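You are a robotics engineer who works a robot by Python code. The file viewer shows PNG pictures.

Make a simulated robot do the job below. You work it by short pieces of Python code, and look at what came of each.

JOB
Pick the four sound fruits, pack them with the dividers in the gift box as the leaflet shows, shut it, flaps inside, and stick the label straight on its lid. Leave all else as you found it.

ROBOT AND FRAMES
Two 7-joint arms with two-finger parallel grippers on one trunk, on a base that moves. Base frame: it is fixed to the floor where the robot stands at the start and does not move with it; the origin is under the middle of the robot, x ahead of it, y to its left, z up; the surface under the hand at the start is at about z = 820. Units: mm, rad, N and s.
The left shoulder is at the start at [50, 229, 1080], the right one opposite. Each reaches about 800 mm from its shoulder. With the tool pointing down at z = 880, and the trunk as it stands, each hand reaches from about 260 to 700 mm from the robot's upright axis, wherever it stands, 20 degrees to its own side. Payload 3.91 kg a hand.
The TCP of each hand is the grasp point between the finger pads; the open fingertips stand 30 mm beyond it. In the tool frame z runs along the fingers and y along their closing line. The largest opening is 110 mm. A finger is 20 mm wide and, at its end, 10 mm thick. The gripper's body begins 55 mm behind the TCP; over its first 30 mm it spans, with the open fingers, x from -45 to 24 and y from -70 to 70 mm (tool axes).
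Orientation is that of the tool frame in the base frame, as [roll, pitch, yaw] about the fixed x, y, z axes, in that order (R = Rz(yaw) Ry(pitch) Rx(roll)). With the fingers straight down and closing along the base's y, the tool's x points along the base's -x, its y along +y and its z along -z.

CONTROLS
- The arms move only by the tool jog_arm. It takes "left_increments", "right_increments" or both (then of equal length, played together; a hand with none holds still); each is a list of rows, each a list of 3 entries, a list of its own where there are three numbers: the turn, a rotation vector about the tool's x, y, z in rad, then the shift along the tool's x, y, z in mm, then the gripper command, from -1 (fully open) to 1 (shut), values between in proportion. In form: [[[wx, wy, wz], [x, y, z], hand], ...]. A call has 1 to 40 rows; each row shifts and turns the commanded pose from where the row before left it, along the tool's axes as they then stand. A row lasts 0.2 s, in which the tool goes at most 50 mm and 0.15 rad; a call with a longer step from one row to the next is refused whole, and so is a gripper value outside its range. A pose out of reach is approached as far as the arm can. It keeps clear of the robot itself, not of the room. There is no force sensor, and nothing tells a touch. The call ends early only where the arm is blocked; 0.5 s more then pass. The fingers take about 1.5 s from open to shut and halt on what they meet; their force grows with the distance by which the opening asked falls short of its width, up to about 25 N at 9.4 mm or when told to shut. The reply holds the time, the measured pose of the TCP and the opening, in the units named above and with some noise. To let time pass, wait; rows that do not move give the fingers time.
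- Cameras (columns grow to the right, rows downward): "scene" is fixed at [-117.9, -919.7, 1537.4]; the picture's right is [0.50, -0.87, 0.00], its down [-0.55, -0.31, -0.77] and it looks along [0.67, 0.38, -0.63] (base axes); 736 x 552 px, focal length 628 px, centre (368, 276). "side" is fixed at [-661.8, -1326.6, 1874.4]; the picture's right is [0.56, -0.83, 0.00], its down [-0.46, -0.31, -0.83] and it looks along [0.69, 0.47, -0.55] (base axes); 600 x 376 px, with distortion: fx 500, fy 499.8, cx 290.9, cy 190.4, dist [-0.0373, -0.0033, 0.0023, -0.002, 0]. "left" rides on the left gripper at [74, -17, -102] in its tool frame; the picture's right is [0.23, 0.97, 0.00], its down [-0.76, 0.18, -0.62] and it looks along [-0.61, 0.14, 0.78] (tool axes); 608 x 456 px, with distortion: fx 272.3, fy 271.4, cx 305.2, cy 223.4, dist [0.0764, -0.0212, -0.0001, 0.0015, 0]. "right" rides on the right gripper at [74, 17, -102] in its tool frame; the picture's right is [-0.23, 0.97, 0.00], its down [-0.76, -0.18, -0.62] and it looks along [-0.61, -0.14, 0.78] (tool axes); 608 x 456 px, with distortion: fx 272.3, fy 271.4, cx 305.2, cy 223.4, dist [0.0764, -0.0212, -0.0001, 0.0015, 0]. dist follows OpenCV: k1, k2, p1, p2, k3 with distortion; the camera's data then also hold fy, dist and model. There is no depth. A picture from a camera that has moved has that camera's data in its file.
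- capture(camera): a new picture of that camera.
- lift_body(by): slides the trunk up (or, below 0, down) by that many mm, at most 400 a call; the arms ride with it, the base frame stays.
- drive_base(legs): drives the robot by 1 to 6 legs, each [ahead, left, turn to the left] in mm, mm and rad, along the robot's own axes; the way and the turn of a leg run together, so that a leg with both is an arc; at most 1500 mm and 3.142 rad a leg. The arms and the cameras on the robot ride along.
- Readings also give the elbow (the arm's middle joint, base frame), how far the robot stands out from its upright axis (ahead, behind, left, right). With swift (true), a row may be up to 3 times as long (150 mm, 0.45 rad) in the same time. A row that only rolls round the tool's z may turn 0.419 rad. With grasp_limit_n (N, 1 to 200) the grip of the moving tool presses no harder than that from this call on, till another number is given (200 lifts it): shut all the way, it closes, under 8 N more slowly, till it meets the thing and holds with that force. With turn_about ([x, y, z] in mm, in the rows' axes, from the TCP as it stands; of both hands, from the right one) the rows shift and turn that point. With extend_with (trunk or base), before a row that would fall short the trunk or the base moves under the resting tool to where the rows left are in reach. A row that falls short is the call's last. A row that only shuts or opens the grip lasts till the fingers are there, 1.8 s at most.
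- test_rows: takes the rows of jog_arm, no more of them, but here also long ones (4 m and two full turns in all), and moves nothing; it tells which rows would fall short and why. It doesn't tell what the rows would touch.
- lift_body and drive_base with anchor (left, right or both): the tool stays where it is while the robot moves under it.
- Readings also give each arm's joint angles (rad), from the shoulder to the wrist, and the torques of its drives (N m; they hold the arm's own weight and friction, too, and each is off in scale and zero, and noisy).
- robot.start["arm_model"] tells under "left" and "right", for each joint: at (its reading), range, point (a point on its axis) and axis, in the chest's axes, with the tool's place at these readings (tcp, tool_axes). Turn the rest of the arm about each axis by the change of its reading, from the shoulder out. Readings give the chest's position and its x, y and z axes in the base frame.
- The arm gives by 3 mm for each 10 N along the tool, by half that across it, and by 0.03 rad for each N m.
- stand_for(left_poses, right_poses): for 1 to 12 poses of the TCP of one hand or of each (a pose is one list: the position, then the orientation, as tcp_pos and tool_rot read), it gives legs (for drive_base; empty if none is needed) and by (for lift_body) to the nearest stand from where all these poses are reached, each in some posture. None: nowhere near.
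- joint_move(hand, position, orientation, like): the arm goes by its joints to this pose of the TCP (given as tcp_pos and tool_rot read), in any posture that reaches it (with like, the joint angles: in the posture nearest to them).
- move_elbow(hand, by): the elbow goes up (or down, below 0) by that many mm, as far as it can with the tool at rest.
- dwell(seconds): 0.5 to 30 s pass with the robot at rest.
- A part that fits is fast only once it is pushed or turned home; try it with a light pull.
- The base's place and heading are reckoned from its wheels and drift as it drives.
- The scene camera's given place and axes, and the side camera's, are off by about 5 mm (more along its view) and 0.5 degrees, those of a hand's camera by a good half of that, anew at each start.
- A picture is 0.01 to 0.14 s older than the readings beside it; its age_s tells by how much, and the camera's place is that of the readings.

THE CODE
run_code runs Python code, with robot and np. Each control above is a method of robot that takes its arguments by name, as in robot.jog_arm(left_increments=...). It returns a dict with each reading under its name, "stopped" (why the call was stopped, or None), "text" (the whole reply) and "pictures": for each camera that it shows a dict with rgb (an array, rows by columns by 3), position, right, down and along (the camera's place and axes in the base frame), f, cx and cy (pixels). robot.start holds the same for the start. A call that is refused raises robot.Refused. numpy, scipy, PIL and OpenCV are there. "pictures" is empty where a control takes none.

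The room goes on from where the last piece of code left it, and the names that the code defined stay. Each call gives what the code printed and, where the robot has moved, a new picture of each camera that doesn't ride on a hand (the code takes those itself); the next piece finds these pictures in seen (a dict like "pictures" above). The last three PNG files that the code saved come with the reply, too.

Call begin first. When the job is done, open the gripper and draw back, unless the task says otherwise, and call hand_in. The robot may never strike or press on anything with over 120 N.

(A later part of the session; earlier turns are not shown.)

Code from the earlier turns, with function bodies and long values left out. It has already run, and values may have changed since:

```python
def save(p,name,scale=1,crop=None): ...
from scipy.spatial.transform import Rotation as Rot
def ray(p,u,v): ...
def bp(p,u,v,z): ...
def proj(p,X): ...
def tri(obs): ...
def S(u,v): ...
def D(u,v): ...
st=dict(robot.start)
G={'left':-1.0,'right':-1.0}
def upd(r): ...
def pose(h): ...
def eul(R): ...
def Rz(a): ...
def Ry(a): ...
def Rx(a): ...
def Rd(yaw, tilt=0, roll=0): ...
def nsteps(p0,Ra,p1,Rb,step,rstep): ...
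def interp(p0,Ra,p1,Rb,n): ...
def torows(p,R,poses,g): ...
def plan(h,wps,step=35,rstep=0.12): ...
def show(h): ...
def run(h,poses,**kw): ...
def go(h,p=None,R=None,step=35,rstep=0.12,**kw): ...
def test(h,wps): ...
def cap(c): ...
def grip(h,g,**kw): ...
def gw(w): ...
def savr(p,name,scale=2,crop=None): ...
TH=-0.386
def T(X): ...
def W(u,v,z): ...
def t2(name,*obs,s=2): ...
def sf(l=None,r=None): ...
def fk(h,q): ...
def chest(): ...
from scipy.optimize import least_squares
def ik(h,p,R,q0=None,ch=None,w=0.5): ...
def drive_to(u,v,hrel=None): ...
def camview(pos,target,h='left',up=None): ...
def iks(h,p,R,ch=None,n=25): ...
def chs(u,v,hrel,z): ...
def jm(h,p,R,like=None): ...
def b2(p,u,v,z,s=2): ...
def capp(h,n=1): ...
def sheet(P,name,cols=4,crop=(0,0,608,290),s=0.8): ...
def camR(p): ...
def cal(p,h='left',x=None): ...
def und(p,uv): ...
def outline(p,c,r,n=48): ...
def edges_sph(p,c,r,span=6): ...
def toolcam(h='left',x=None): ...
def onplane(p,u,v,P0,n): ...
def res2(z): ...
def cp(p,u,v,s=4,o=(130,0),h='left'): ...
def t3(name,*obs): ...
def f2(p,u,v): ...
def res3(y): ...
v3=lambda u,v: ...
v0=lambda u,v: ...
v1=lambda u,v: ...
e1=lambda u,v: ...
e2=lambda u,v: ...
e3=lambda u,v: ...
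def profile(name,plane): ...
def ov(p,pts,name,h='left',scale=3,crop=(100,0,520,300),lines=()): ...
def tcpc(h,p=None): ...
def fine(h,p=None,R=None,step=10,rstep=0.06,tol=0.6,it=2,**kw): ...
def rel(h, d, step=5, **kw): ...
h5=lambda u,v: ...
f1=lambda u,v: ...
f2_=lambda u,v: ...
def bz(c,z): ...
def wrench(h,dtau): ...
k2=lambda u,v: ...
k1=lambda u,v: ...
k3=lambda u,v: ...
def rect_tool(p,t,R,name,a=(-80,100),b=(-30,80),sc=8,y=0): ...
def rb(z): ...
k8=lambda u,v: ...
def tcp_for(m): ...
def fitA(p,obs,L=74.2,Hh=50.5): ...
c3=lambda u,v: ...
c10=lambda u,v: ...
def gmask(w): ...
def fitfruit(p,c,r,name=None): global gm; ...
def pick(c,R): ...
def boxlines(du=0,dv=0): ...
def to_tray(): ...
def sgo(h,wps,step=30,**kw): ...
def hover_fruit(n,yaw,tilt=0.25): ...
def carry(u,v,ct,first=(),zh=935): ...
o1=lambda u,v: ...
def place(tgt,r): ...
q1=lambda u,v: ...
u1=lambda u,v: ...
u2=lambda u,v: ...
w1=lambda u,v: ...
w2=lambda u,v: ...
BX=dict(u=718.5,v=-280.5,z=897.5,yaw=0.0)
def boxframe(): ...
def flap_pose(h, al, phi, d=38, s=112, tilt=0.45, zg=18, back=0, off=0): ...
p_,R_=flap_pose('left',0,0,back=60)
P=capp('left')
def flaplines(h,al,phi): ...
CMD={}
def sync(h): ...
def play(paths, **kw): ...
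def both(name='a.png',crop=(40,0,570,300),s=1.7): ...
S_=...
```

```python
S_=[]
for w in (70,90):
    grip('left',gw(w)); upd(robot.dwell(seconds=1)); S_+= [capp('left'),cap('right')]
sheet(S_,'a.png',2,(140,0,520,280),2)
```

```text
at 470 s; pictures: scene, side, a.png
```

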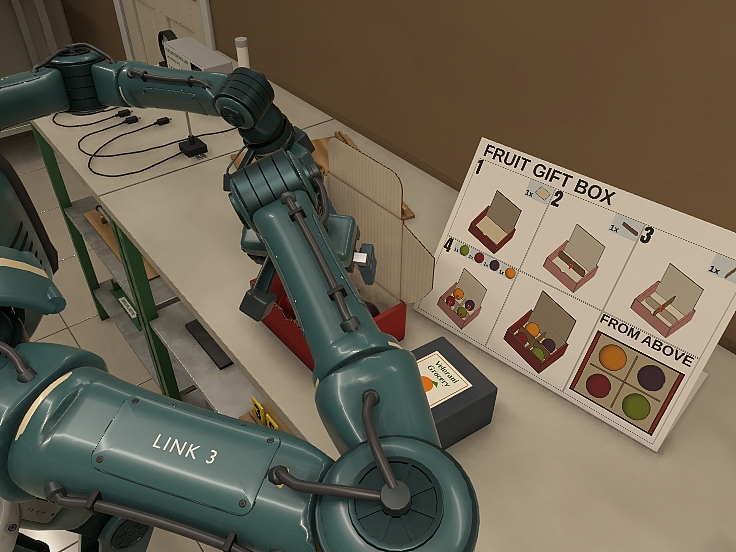

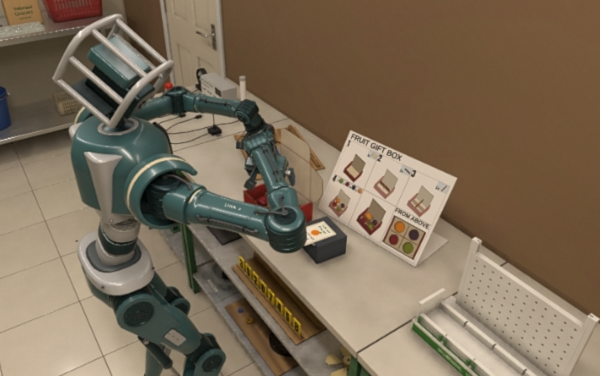

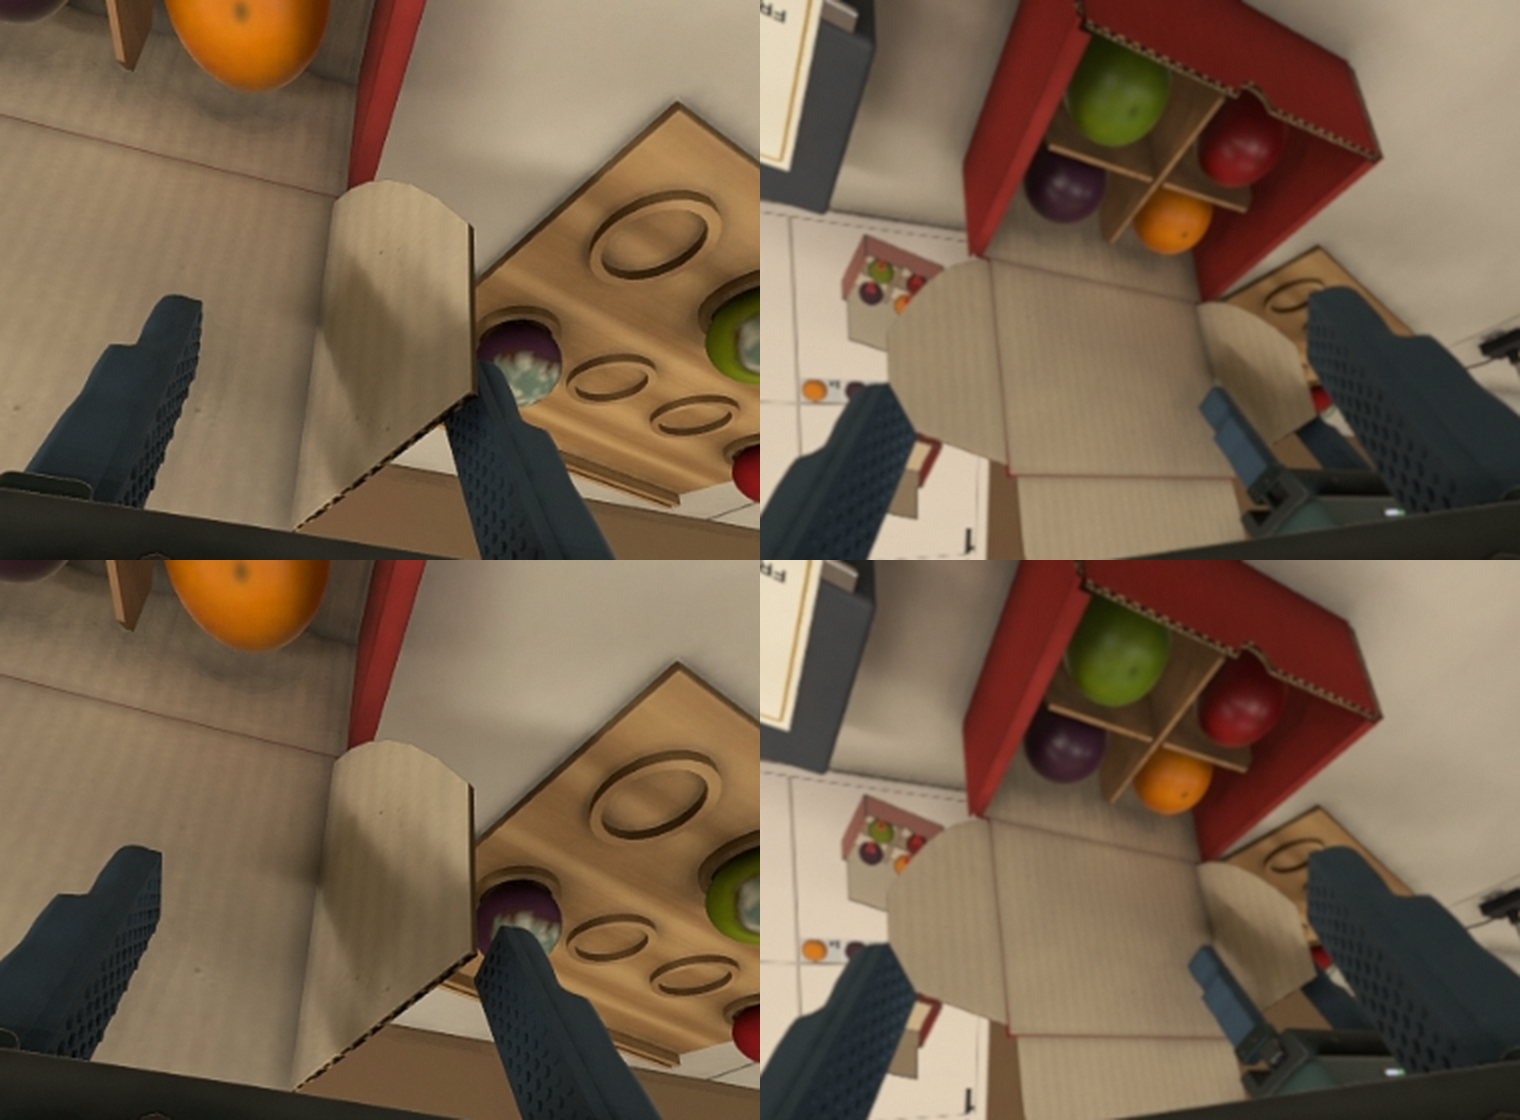

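```python
def FP(side,al,phi,d,s):
    sg=1 if side=='left' else -1
    O,Rb=boxframe(); return O+Rb@Ry(-phi)@(np.array([0,sg*88.,0])+Rz(sg*al)@np.array([0,sg*d,s]))
def fitflap(side,obs,x0=(1.3,0)):
    def f(z): return np.concatenate([proj(c[0],FP(side,z[0],z[1],d,s))-[c[1],c[2]] for c,d,s in obs])
    s=least_squares(f,x0); print(side,'al,phi deg',np.degrees(s.x).round(1),np.round(s.fun,1)); return s.x
cl=lambda P,u,v: cp(P,u,v,2,(140,0)); cr=lambda P,u,v: cp(P,u,v,2,(140,0),'right')
fitflap('left',[(cl(S_[2],474,397),63.5,119),(cl(S_[2],471,227),63.5,63),(cr(S_[3],1009-760,474),-0,146)][:2])
grip('left',gw(30)); grip('left',gw(10),grasp_limit_n=8); grip('left',1.0,grasp_limit_n=8)
play({'left':[flap_pose('left',a,0) for a in np.linspace(1.57,2.09,8)[1:]]}); both('b.png')
S_=[]
for w in (40,75):
    grip('left',gw(w)); upd(robot.dwell(seconds=1)); S_+= [capp('left'),cap('right')]
sheet(S_,'a.png',2,(140,0,520,280),2)
```

```text
left al,phi deg [61. -0.] [-0.1  1.4  0.7 -1.8]
left err [ 0.7  1.6 -1.8] [-0.003  0.007  0.004] w 2.6 tq [13.93, -0.48, 6.17, -0.87, -0.43, 0.05, 0.11]
at 484 s; pictures: scene, side, b.png, a.png
```

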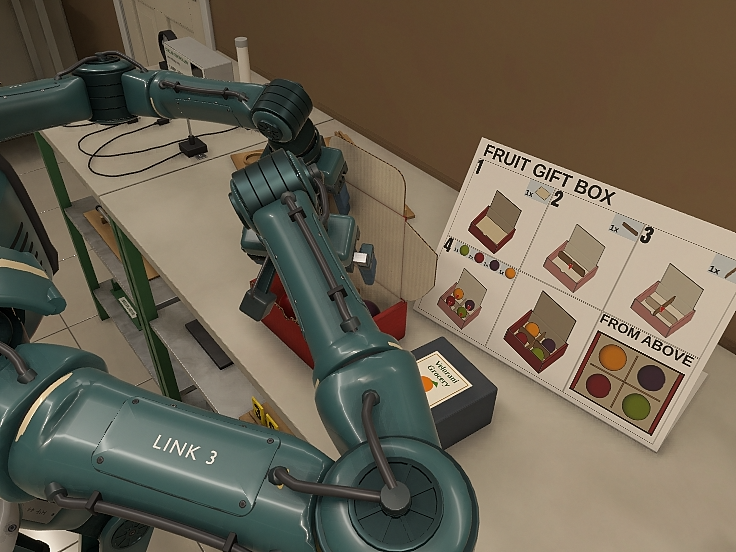

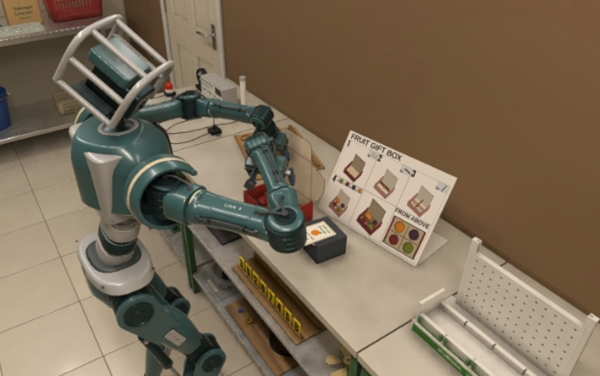

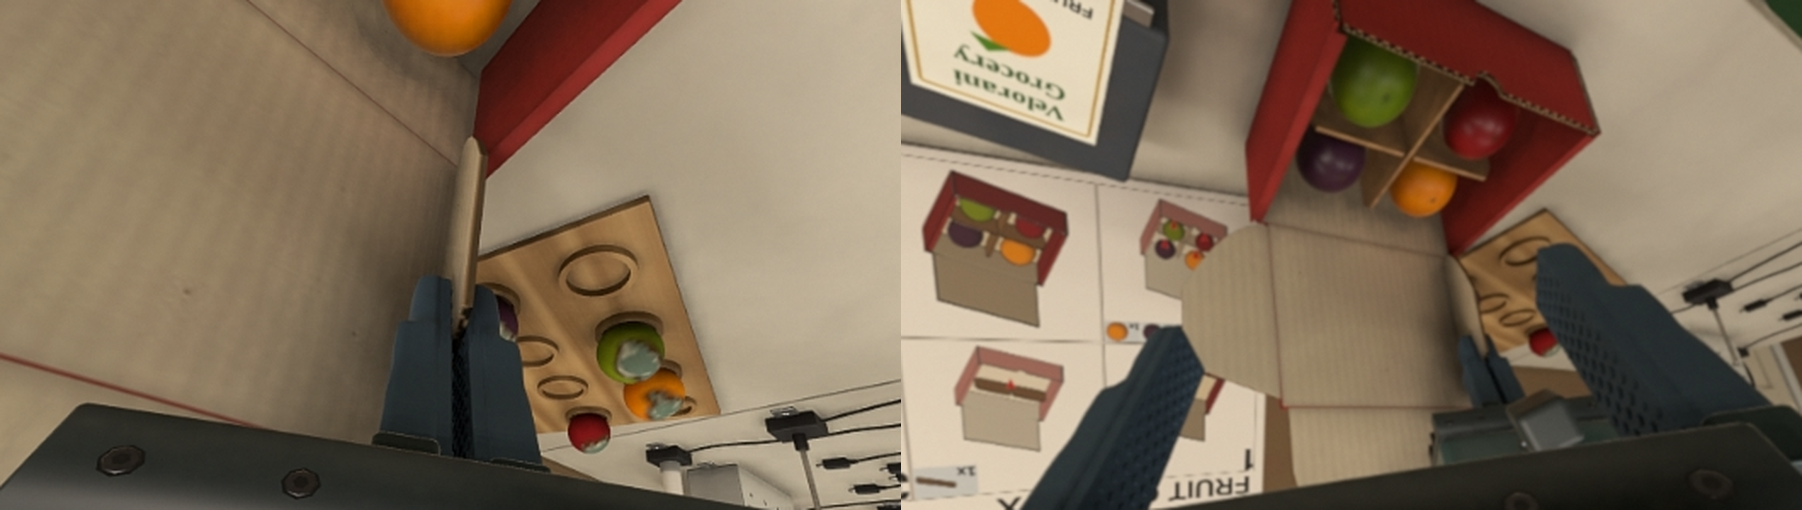

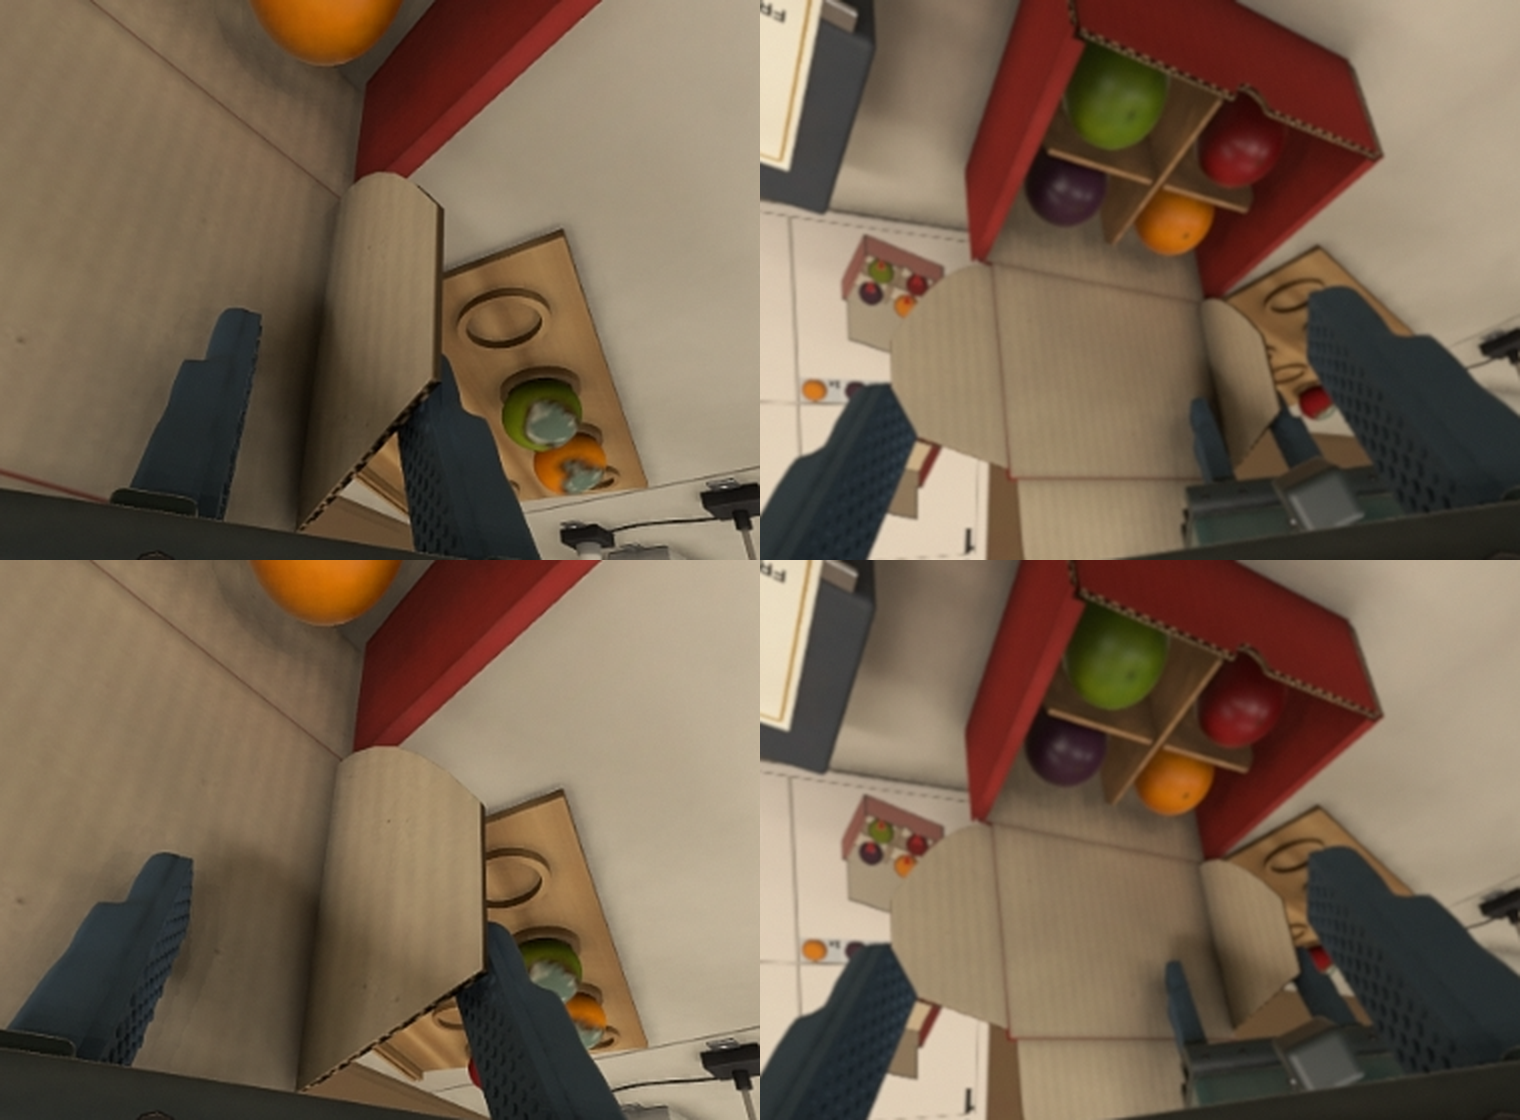

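```python
fitflap('left',[(cl(S_[2],487,968-560),63.5,119),(cl(S_[2],482,805-560),63.5,63)])
play({'left':[flap_pose('left',a,0) for a in np.linspace(2.09,1.5,7)[1:]]}); upd(robot.dwell(seconds=3))
S_=[capp('left'),cap('right')]; sheet(S_,'a.png',2,(140,0,520,280),2)
```

```text
left al,phi deg [82.2 -0.6] [-0.2  1.8  1.1 -2. ]
left err [ 0.1  0.3 -3. ] [ 0.003 -0.002  0.004] w 75.0 tq [12.87, 0.61, 6.47, -0.83, -0.24, 0.18, -0.04]
at 489 s; pictures: scene, side, a.png
```

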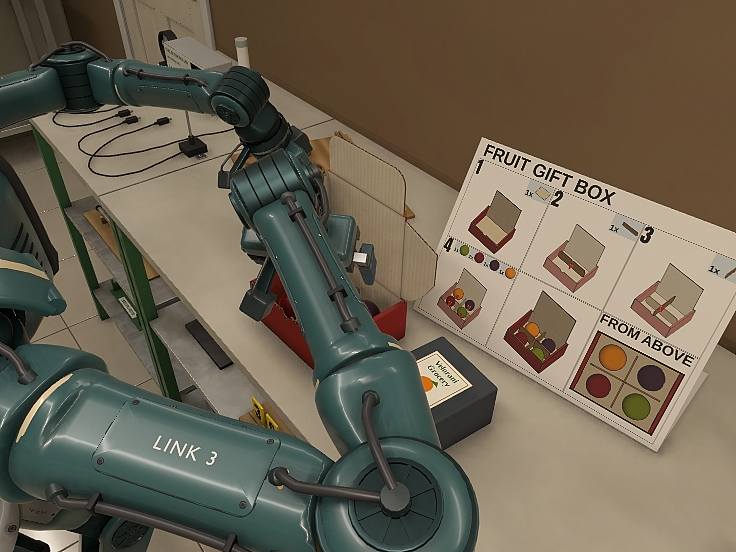

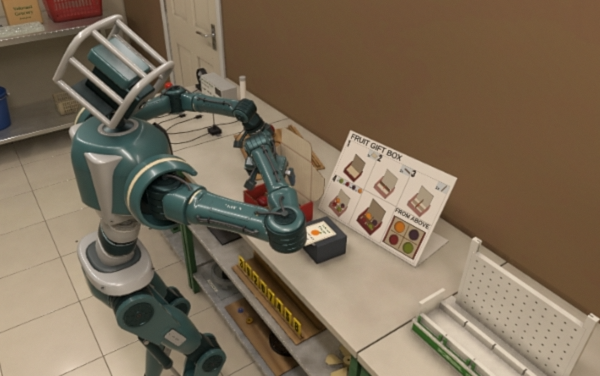

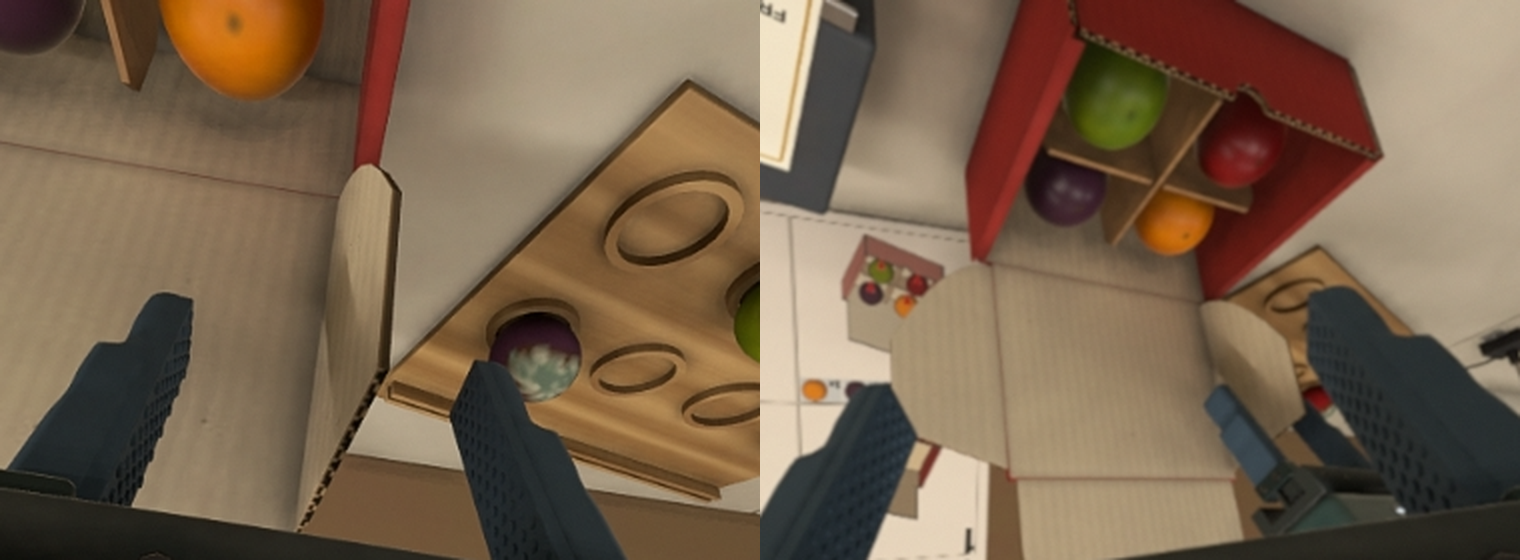

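```python
G['right']=gw(36)
p_,R_=flap_pose('right',0,0,back=60)
sgo('right',[(W(600,-490,1130),Rd(TH+0.9,0.45)),(W(660,-480,1140),Rd(TH+1.3,0.45)),(p_,R_)]); fine('right',p_,R_,it=0); show('right')
Y2=capp('right'); Y3=cap('left')
def rimlines():
    O,Rb=boxframe(); c=lambda x,y,z: O+Rb@np.array([x,y,z])
    return [(c(-152.5,-99.7,-1.5),c(1,-99.7,-1.5)),(c(-152.5,99.7,-1.5),c(1,99.7,-1.5)),(c(-152.5,-99.7,-1.5),c(-152.5,99.7,-1.5)),(c(-1.5,-88,0.5),c(-1.5,88,0.5))]
ov(Y2,[],'a.png',h='right',lines=flaplines('right',0,0)+rimlines(),crop=(150,0,570,300))
ov(Y3,[],'b.png',lines=flaplines('left',1.36,0)+rimlines(),crop=(40,0,460,300))
```

```text
fine err T [ 0.6 -1.2 -1.1] [ 0.003 -0.005 -0.002] k 0
right pos [ 500.4 -678.9 1077.7] z [ 0.168  0.407 -0.898] y [-0.926  0.376 -0.003] w 36.6 q [ 1.49  0.63 -1.27  1.2   1.79 -1.52 -0.97] chest 1204.6
at 493 s; pictures: scene, side, a.png, b.png
```

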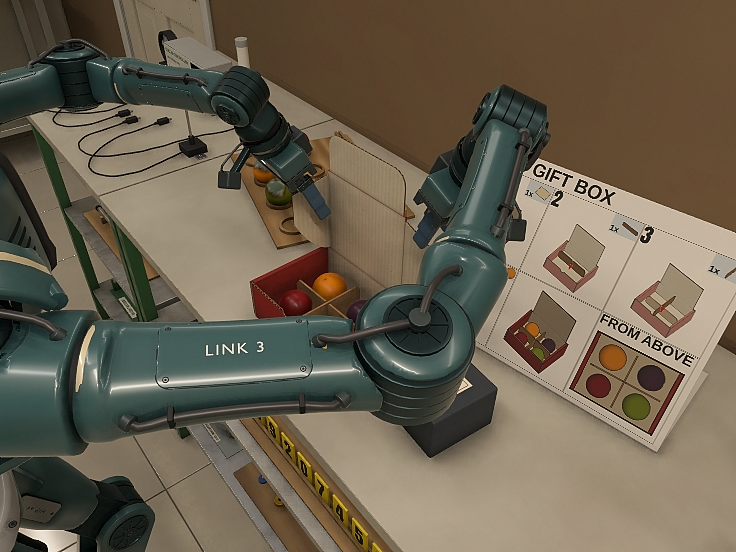

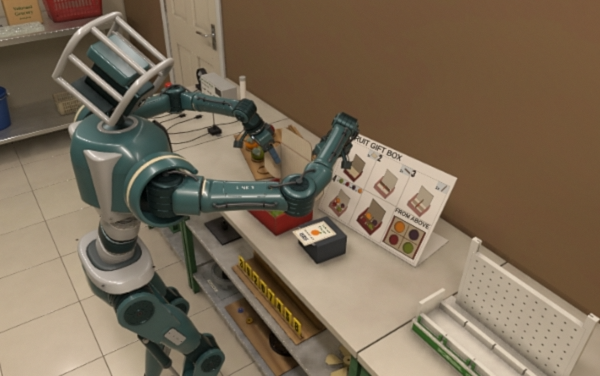

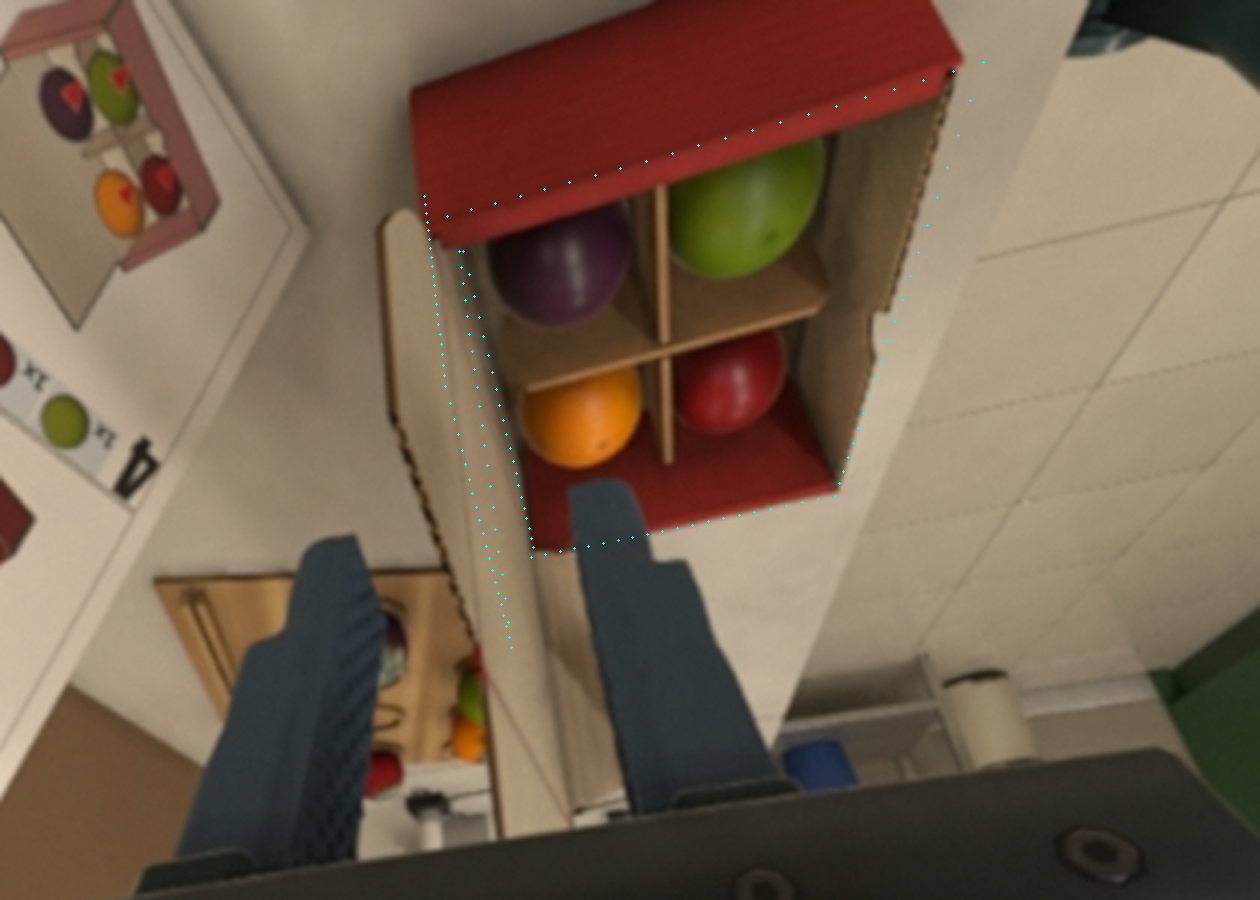

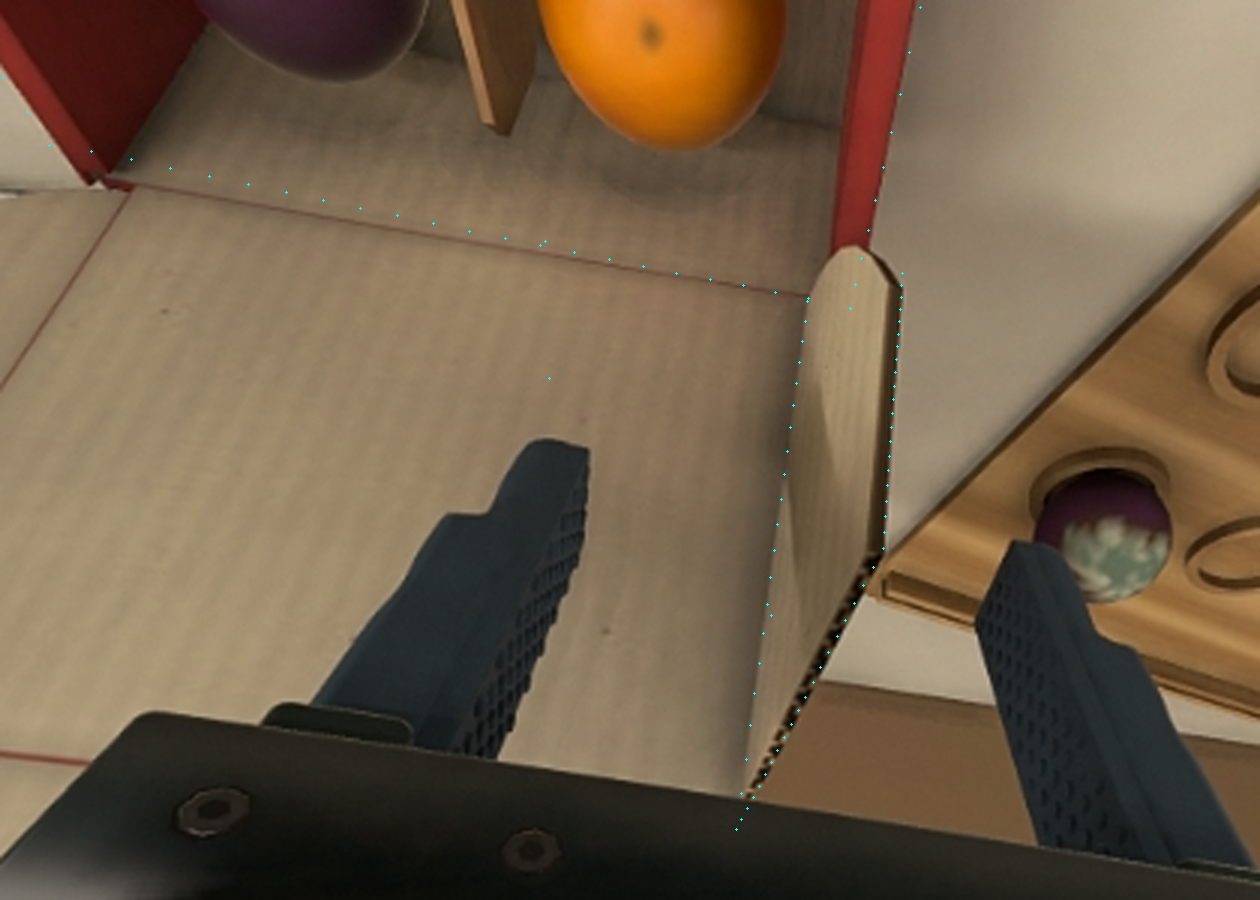

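```python
def BP(x,y,z):
    O,Rb=boxframe(); return O+Rb@np.array([x,y,z])
def fitbox(obs,extra=(),setit=True):
    old=dict(BX)
    def f(z):
        BX.update(u=z[0],v=z[1],yaw=z[2]); return np.concatenate([proj(c[0],fn(z[3:]))-[c[1],c[2]] for c,fn in obs])
    s=least_squares(f,[old['u'],old['v'],old['yaw']]+list(extra)); f(s.x)
    print('box',s.x[:2].round(1),round(s.x[2],4),'extra deg',np.degrees(s.x[3:]).round(1),np.round(s.fun,1))
    if not setit: BX.update(old)
    return s.x
y2=lambda u,v: cp(Y2,u,v,3,(150,0),'right'); y3=lambda u,v: cp(Y3,u,v,3,(40,0))
oR=[(y2(964,62),lambda e:BP(-152.5,-99.7,-1.5)),(y2(839,491),lambda e:BP(-152.5,99.7,-1.5)),(y2(411,91),lambda e:BP(1.5,-99.7,-78)),(y2(392,414),lambda e:FP('right',e[1],e[0],63.5,119)),(y2(381,228),lambda e:FP('right',e[1],e[0],63.5,63)),(y2(476,648),lambda e:FP('right',e[1],e[0],0,146))]
oL=[(y3(132,186),lambda e:BP(-1.5,-88,0.5)),(y3(808,297),lambda e:BP(-1.5,88,0.5)),(y3(92,184),lambda e:BP(1.5,-99.7,-1.5)),(y3(876,553),lambda e:FP('left',e[2],e[0],63.5,119)),(y3(895,288),lambda e:FP('left',e[2],e[0],63.5,63))]
fitbox(oR,[0,0,1.36],False); fitbox(oL,[0,0,1.36],False); zb=fitbox(oR+oL,[0,0,1.36])
```

```text
box [ 720.7 -276.5] 0.0417 extra deg [-1.4 -1.1 77.9] [-1.1 -0.3  0.2  0.3  0.5 -2.2 -0.4  0.3  0.3 -0.6  0.9  4. ]
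box [ 723.7 -278. ] 0.0445 extra deg [-0.5  0.  78.2] [-2.   1.1  2.6  2.1 -1.2  1.1 -0.2  1.6  0.5 -2.2]
box [ 722.5 -277. ] 0.0406 extra deg [-0.9 -0.3 79.5] [-3.2 -0.1 -1.1  0.4 -1.1 -2.3 -0.2 -0.4 -0.3 -1.3  0.3  3.9 -1.8 -0.5
  4.1  1.5 -1.1 -0.6 -0.2  1.8  0.7 -2.9]
at 493 s; pictures: none, as the robot has not moved
```

```python
BXh={'left':dict(u=723.3,v=-278.0,z=897.5,yaw=0.042),'right':dict(u=721.2,v=-276.8,z=897.5,yaw=0.042)}
def fp(h,al,phi,**kw):
    old=dict(BX); BX.update(BXh[h]); r=flap_pose(h,al,phi,**kw); BX.update(old); return r
PH0=-0.012; AL=1.615
fine('left',*fp('left',1.39,PH0),it=1); CMD['left']=fp('left',1.39,PH0)
grip('left',gw(12),grasp_limit_n=5); grip('left',1.0,grasp_limit_n=5)
play({'left':[fp('left',a,PH0) for a in np.linspace(1.39,AL,5)[1:]]})
fine('right',*fp('right',0,PH0,back=45),it=0)
fine('right',*fp('right',0,PH0),step=10,it=1); CMD['right']=fp('right',0,PH0); both('a.png')
grip('right',gw(12),grasp_limit_n=5); grip('right',1.0,grasp_limit_n=5); print(st['right_grip_width'])
play({'right':[fp('right',a,PH0) for a in np.linspace(0,AL,22)[1:]]}); Z1=both('b.png'); show('left'); show('right')
```

```text
fine err T [ 0.5 -0.1  0.3] [0.003 0.    0.005] k 1
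left err [0.7 0.1 1.2] [0.005 0.002 0.007] w 2.6 tq [14.71, -0.1, 6.78, -0.99, -0.37, 0.17, 0.04]
fine err T [ 1.6 -0.2 -0.9] [0.    0.003 0.003] k 0
fine err T [1.7 2.  0.7] [-0.002 -0.005 -0.001] k 1
2.7
right err [-0.9  0.   1.6] [-0.002 -0.003 -0.001] w 2.7 tq [18.28, 0.06, 5.46, 0.3, -0.67, 0.21, 0.06]
left pos [ 554.  -434.8 1027.7] z [ 0.403 -0.124 -0.907] y [0.295 0.956 0.001] w 2.6 q [ 1.43  0.42 -1.41  1.65  1.04 -1.55  1.25] chest 1205.3
right pos [ 492.9 -594.  1027.4] z [ 0.396 -0.159 -0.904] y [0.375 0.927 0.001] w 2.7 q [ 1.47  0.52 -1.46  1.71  1.08 -1.48  1.21] chest 1205.3
at 513 s; pictures: scene, side, a.png, b.png
```

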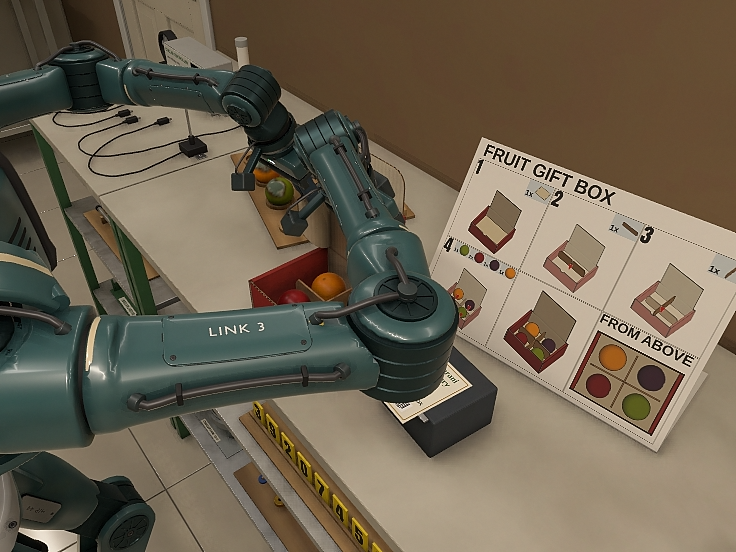

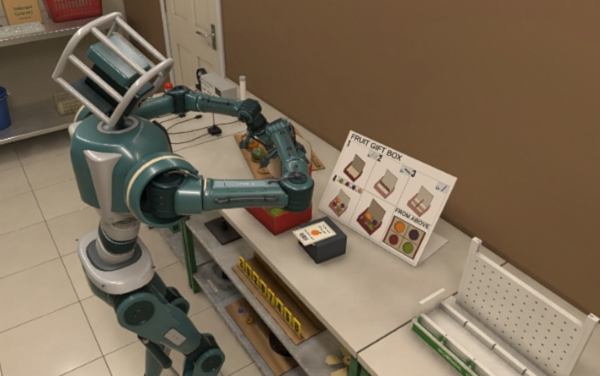

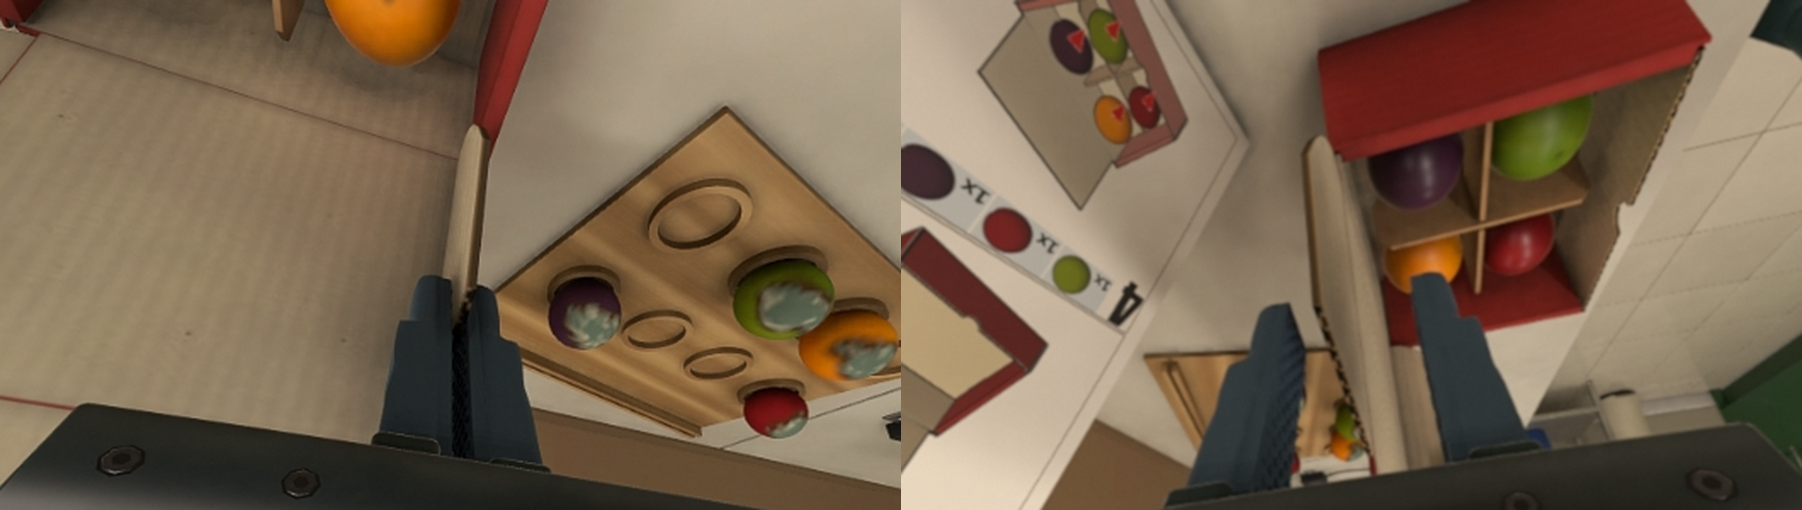

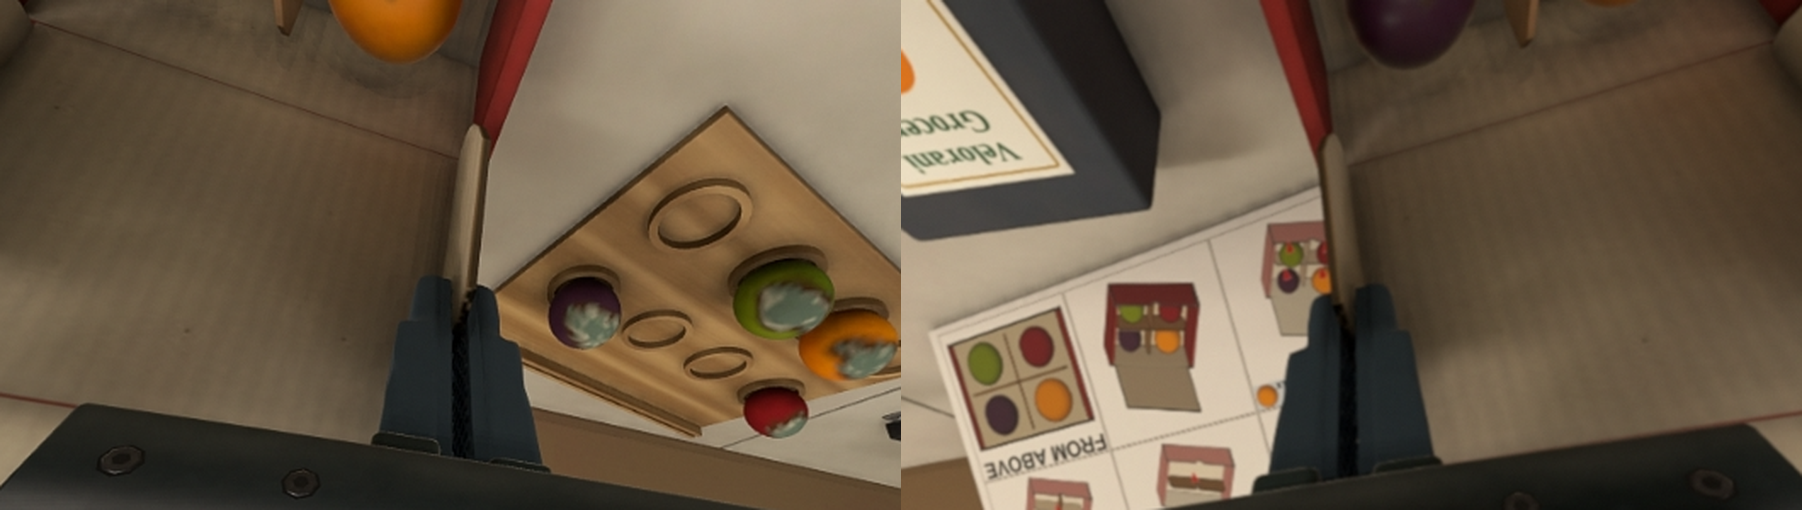

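```python
def tiltlid(p0,p1,n):
    paths={h:[fp(h,AL,p) for p in np.linspace(p0,p1,n+1)[1:]] for h in ('left','right')}
    tx=robot.test_rows(**{h+'_increments':torows(*CMD[h],paths[h],G[h]) for h in paths})['text']
    if 'every row' not in tx: raise Exception(tx)
    play(paths)
tiltlid(PH0,0.3,8); Z2=both('a.png')
tiltlid(0.3,0.55,7); Z3=both('b.png')
```

```text
left err [-0.7  0.3  1.9] [ 0.006 -0.004  0.003] w 2.6 tq [10.97, 0.59, 5.1, -0.97, -0.11, 0.09, -0.04]
right err [-0.6  0.5  2.1] [-0.007 -0.004 -0.002] w 2.7 tq [16.68, 0.69, 6.04, 1.17, -0.75, 0.06, 0.06]
left err [-0.7 -0.3  2.9] [0.004 0.    0.005] w 2.7 tq [10.49, 0.59, 4.52, 0.08, -0.31, 0.08, -0.06]
right err [-1.3 -1.   0.4] [-0.005 -0.007  0.004] w 2.8 tq [14.09, 1.19, 5.11, 2.16, -0.83, -0.03, 0.1]
at 518 s; pictures: scene, side, a.png, b.png
```

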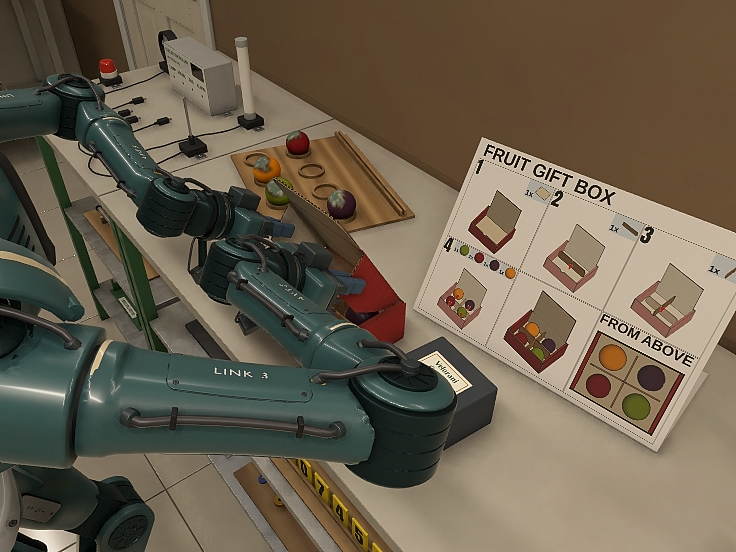

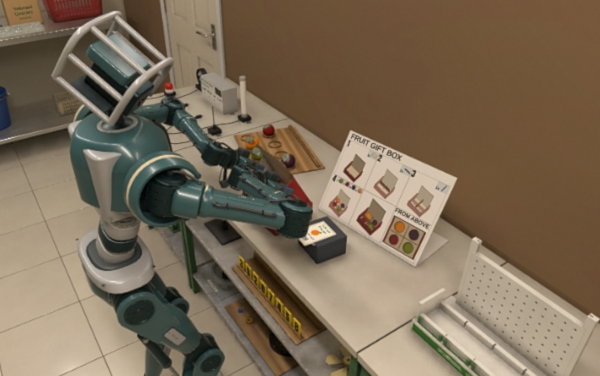

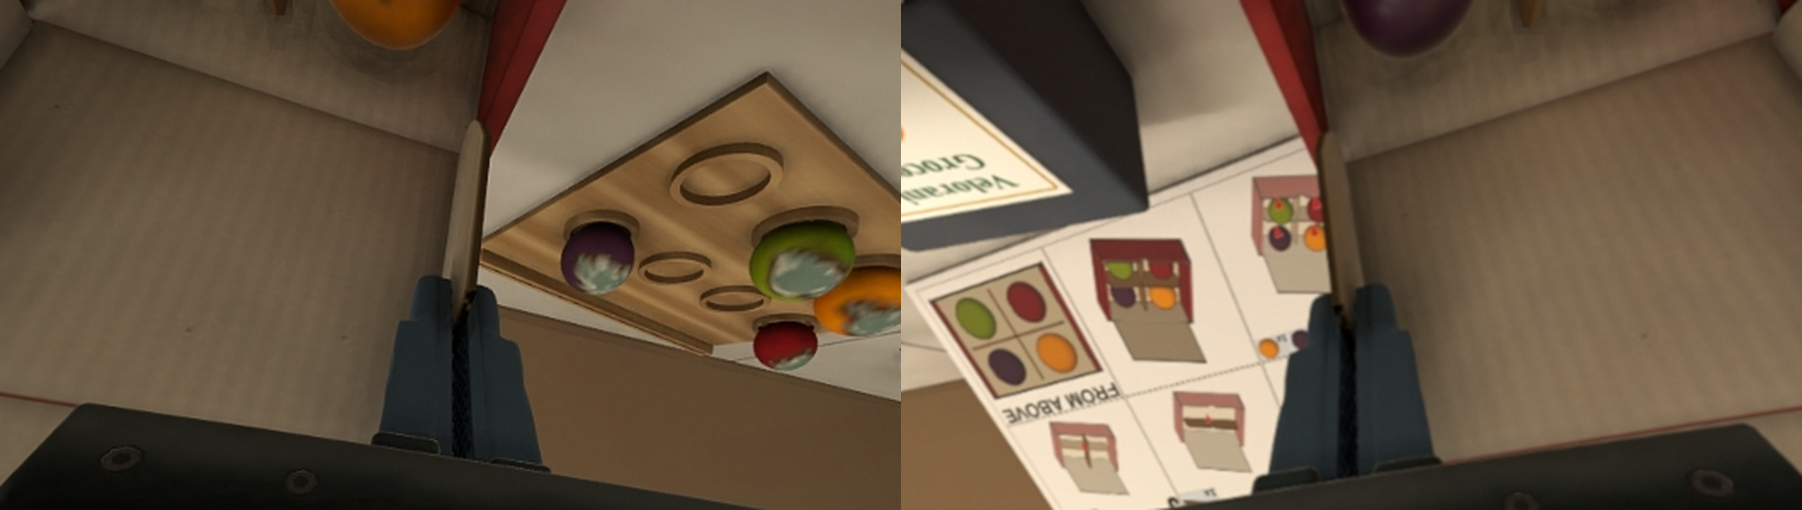

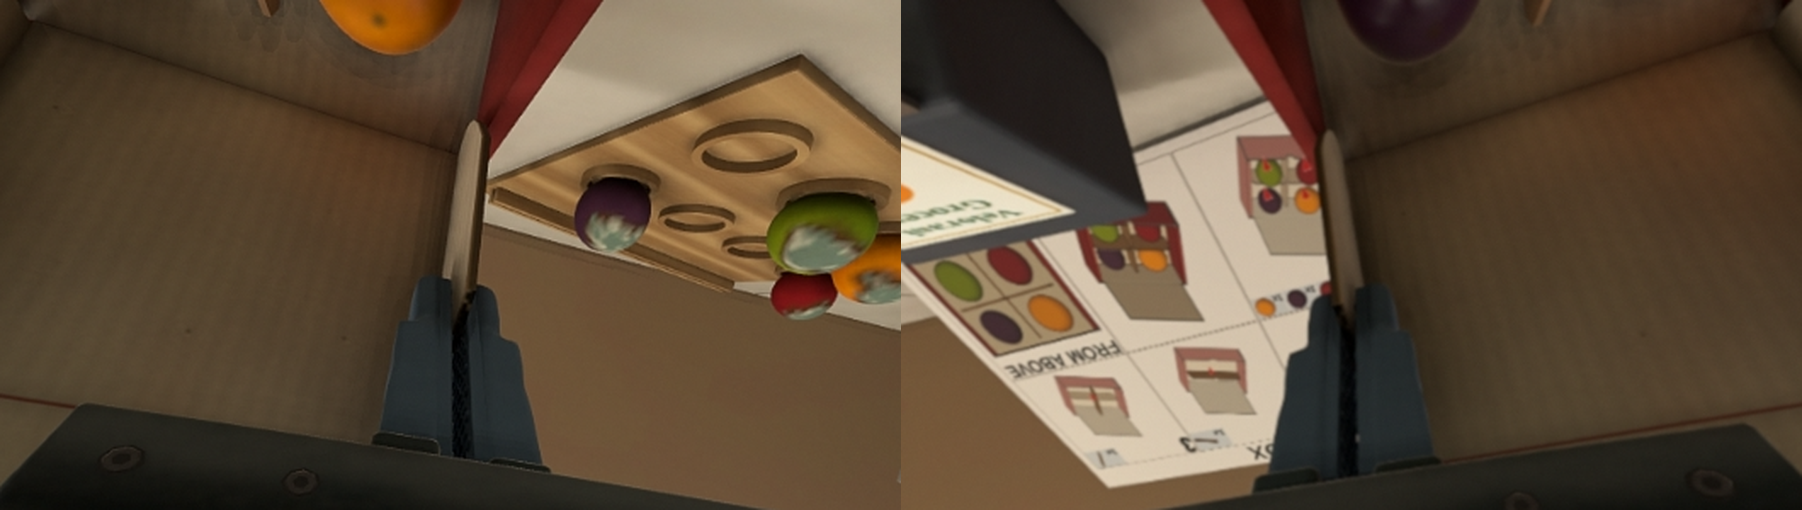

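```python
tiltlid(0.55,0.8,7); Z4=both('a.png')
tiltlid(0.8,0.98,5); Z5=both('b.png'); show('left'); show('right')
```

```text
left err [1.  0.6 2.6] [0.005 0.001 0.002] w 2.6 tq [9.64, 1.18, 4.52, -0.33, -0.51, -0.25, 0.03]
right err [ 0.6 -1.4  1.6] [-0.004 -0.004  0.   ] w 2.6 tq [12.29, 0.5, 4.18, 3.12, -0.8, -0.18, 0.12]
left err [1.6 0.1 2. ] [0.007 0.002 0.003] w 2.6 tq [10.47, -1.05, 5.09, 1.02, -0.72, -0.1, -0.11]
right err [-1.  -0.5 -1. ] [ 0.005 -0.007  0.002] w 2.8 tq [11.15, -0.05, 3.29, 4.64, -0.46, 0.15, 0.04]
left pos [ 470.5 -405.1  933.8] z [ 0.936 -0.322 -0.143] y [ 0.321  0.947 -0.036] w 2.6 q [ 1.12  0.42 -2.    1.98 -0.45 -1.74  1.98] chest 1207.6
right pos [ 412.  -563.1  931.9] z [ 0.924 -0.358 -0.133] y [0.366 0.93  0.041] w 2.8 q [ 1.06  0.56 -1.96  2.04 -0.55 -1.65  1.96] chest 1207.6
at 522 s; pictures: scene, side, a.png, b.png
```

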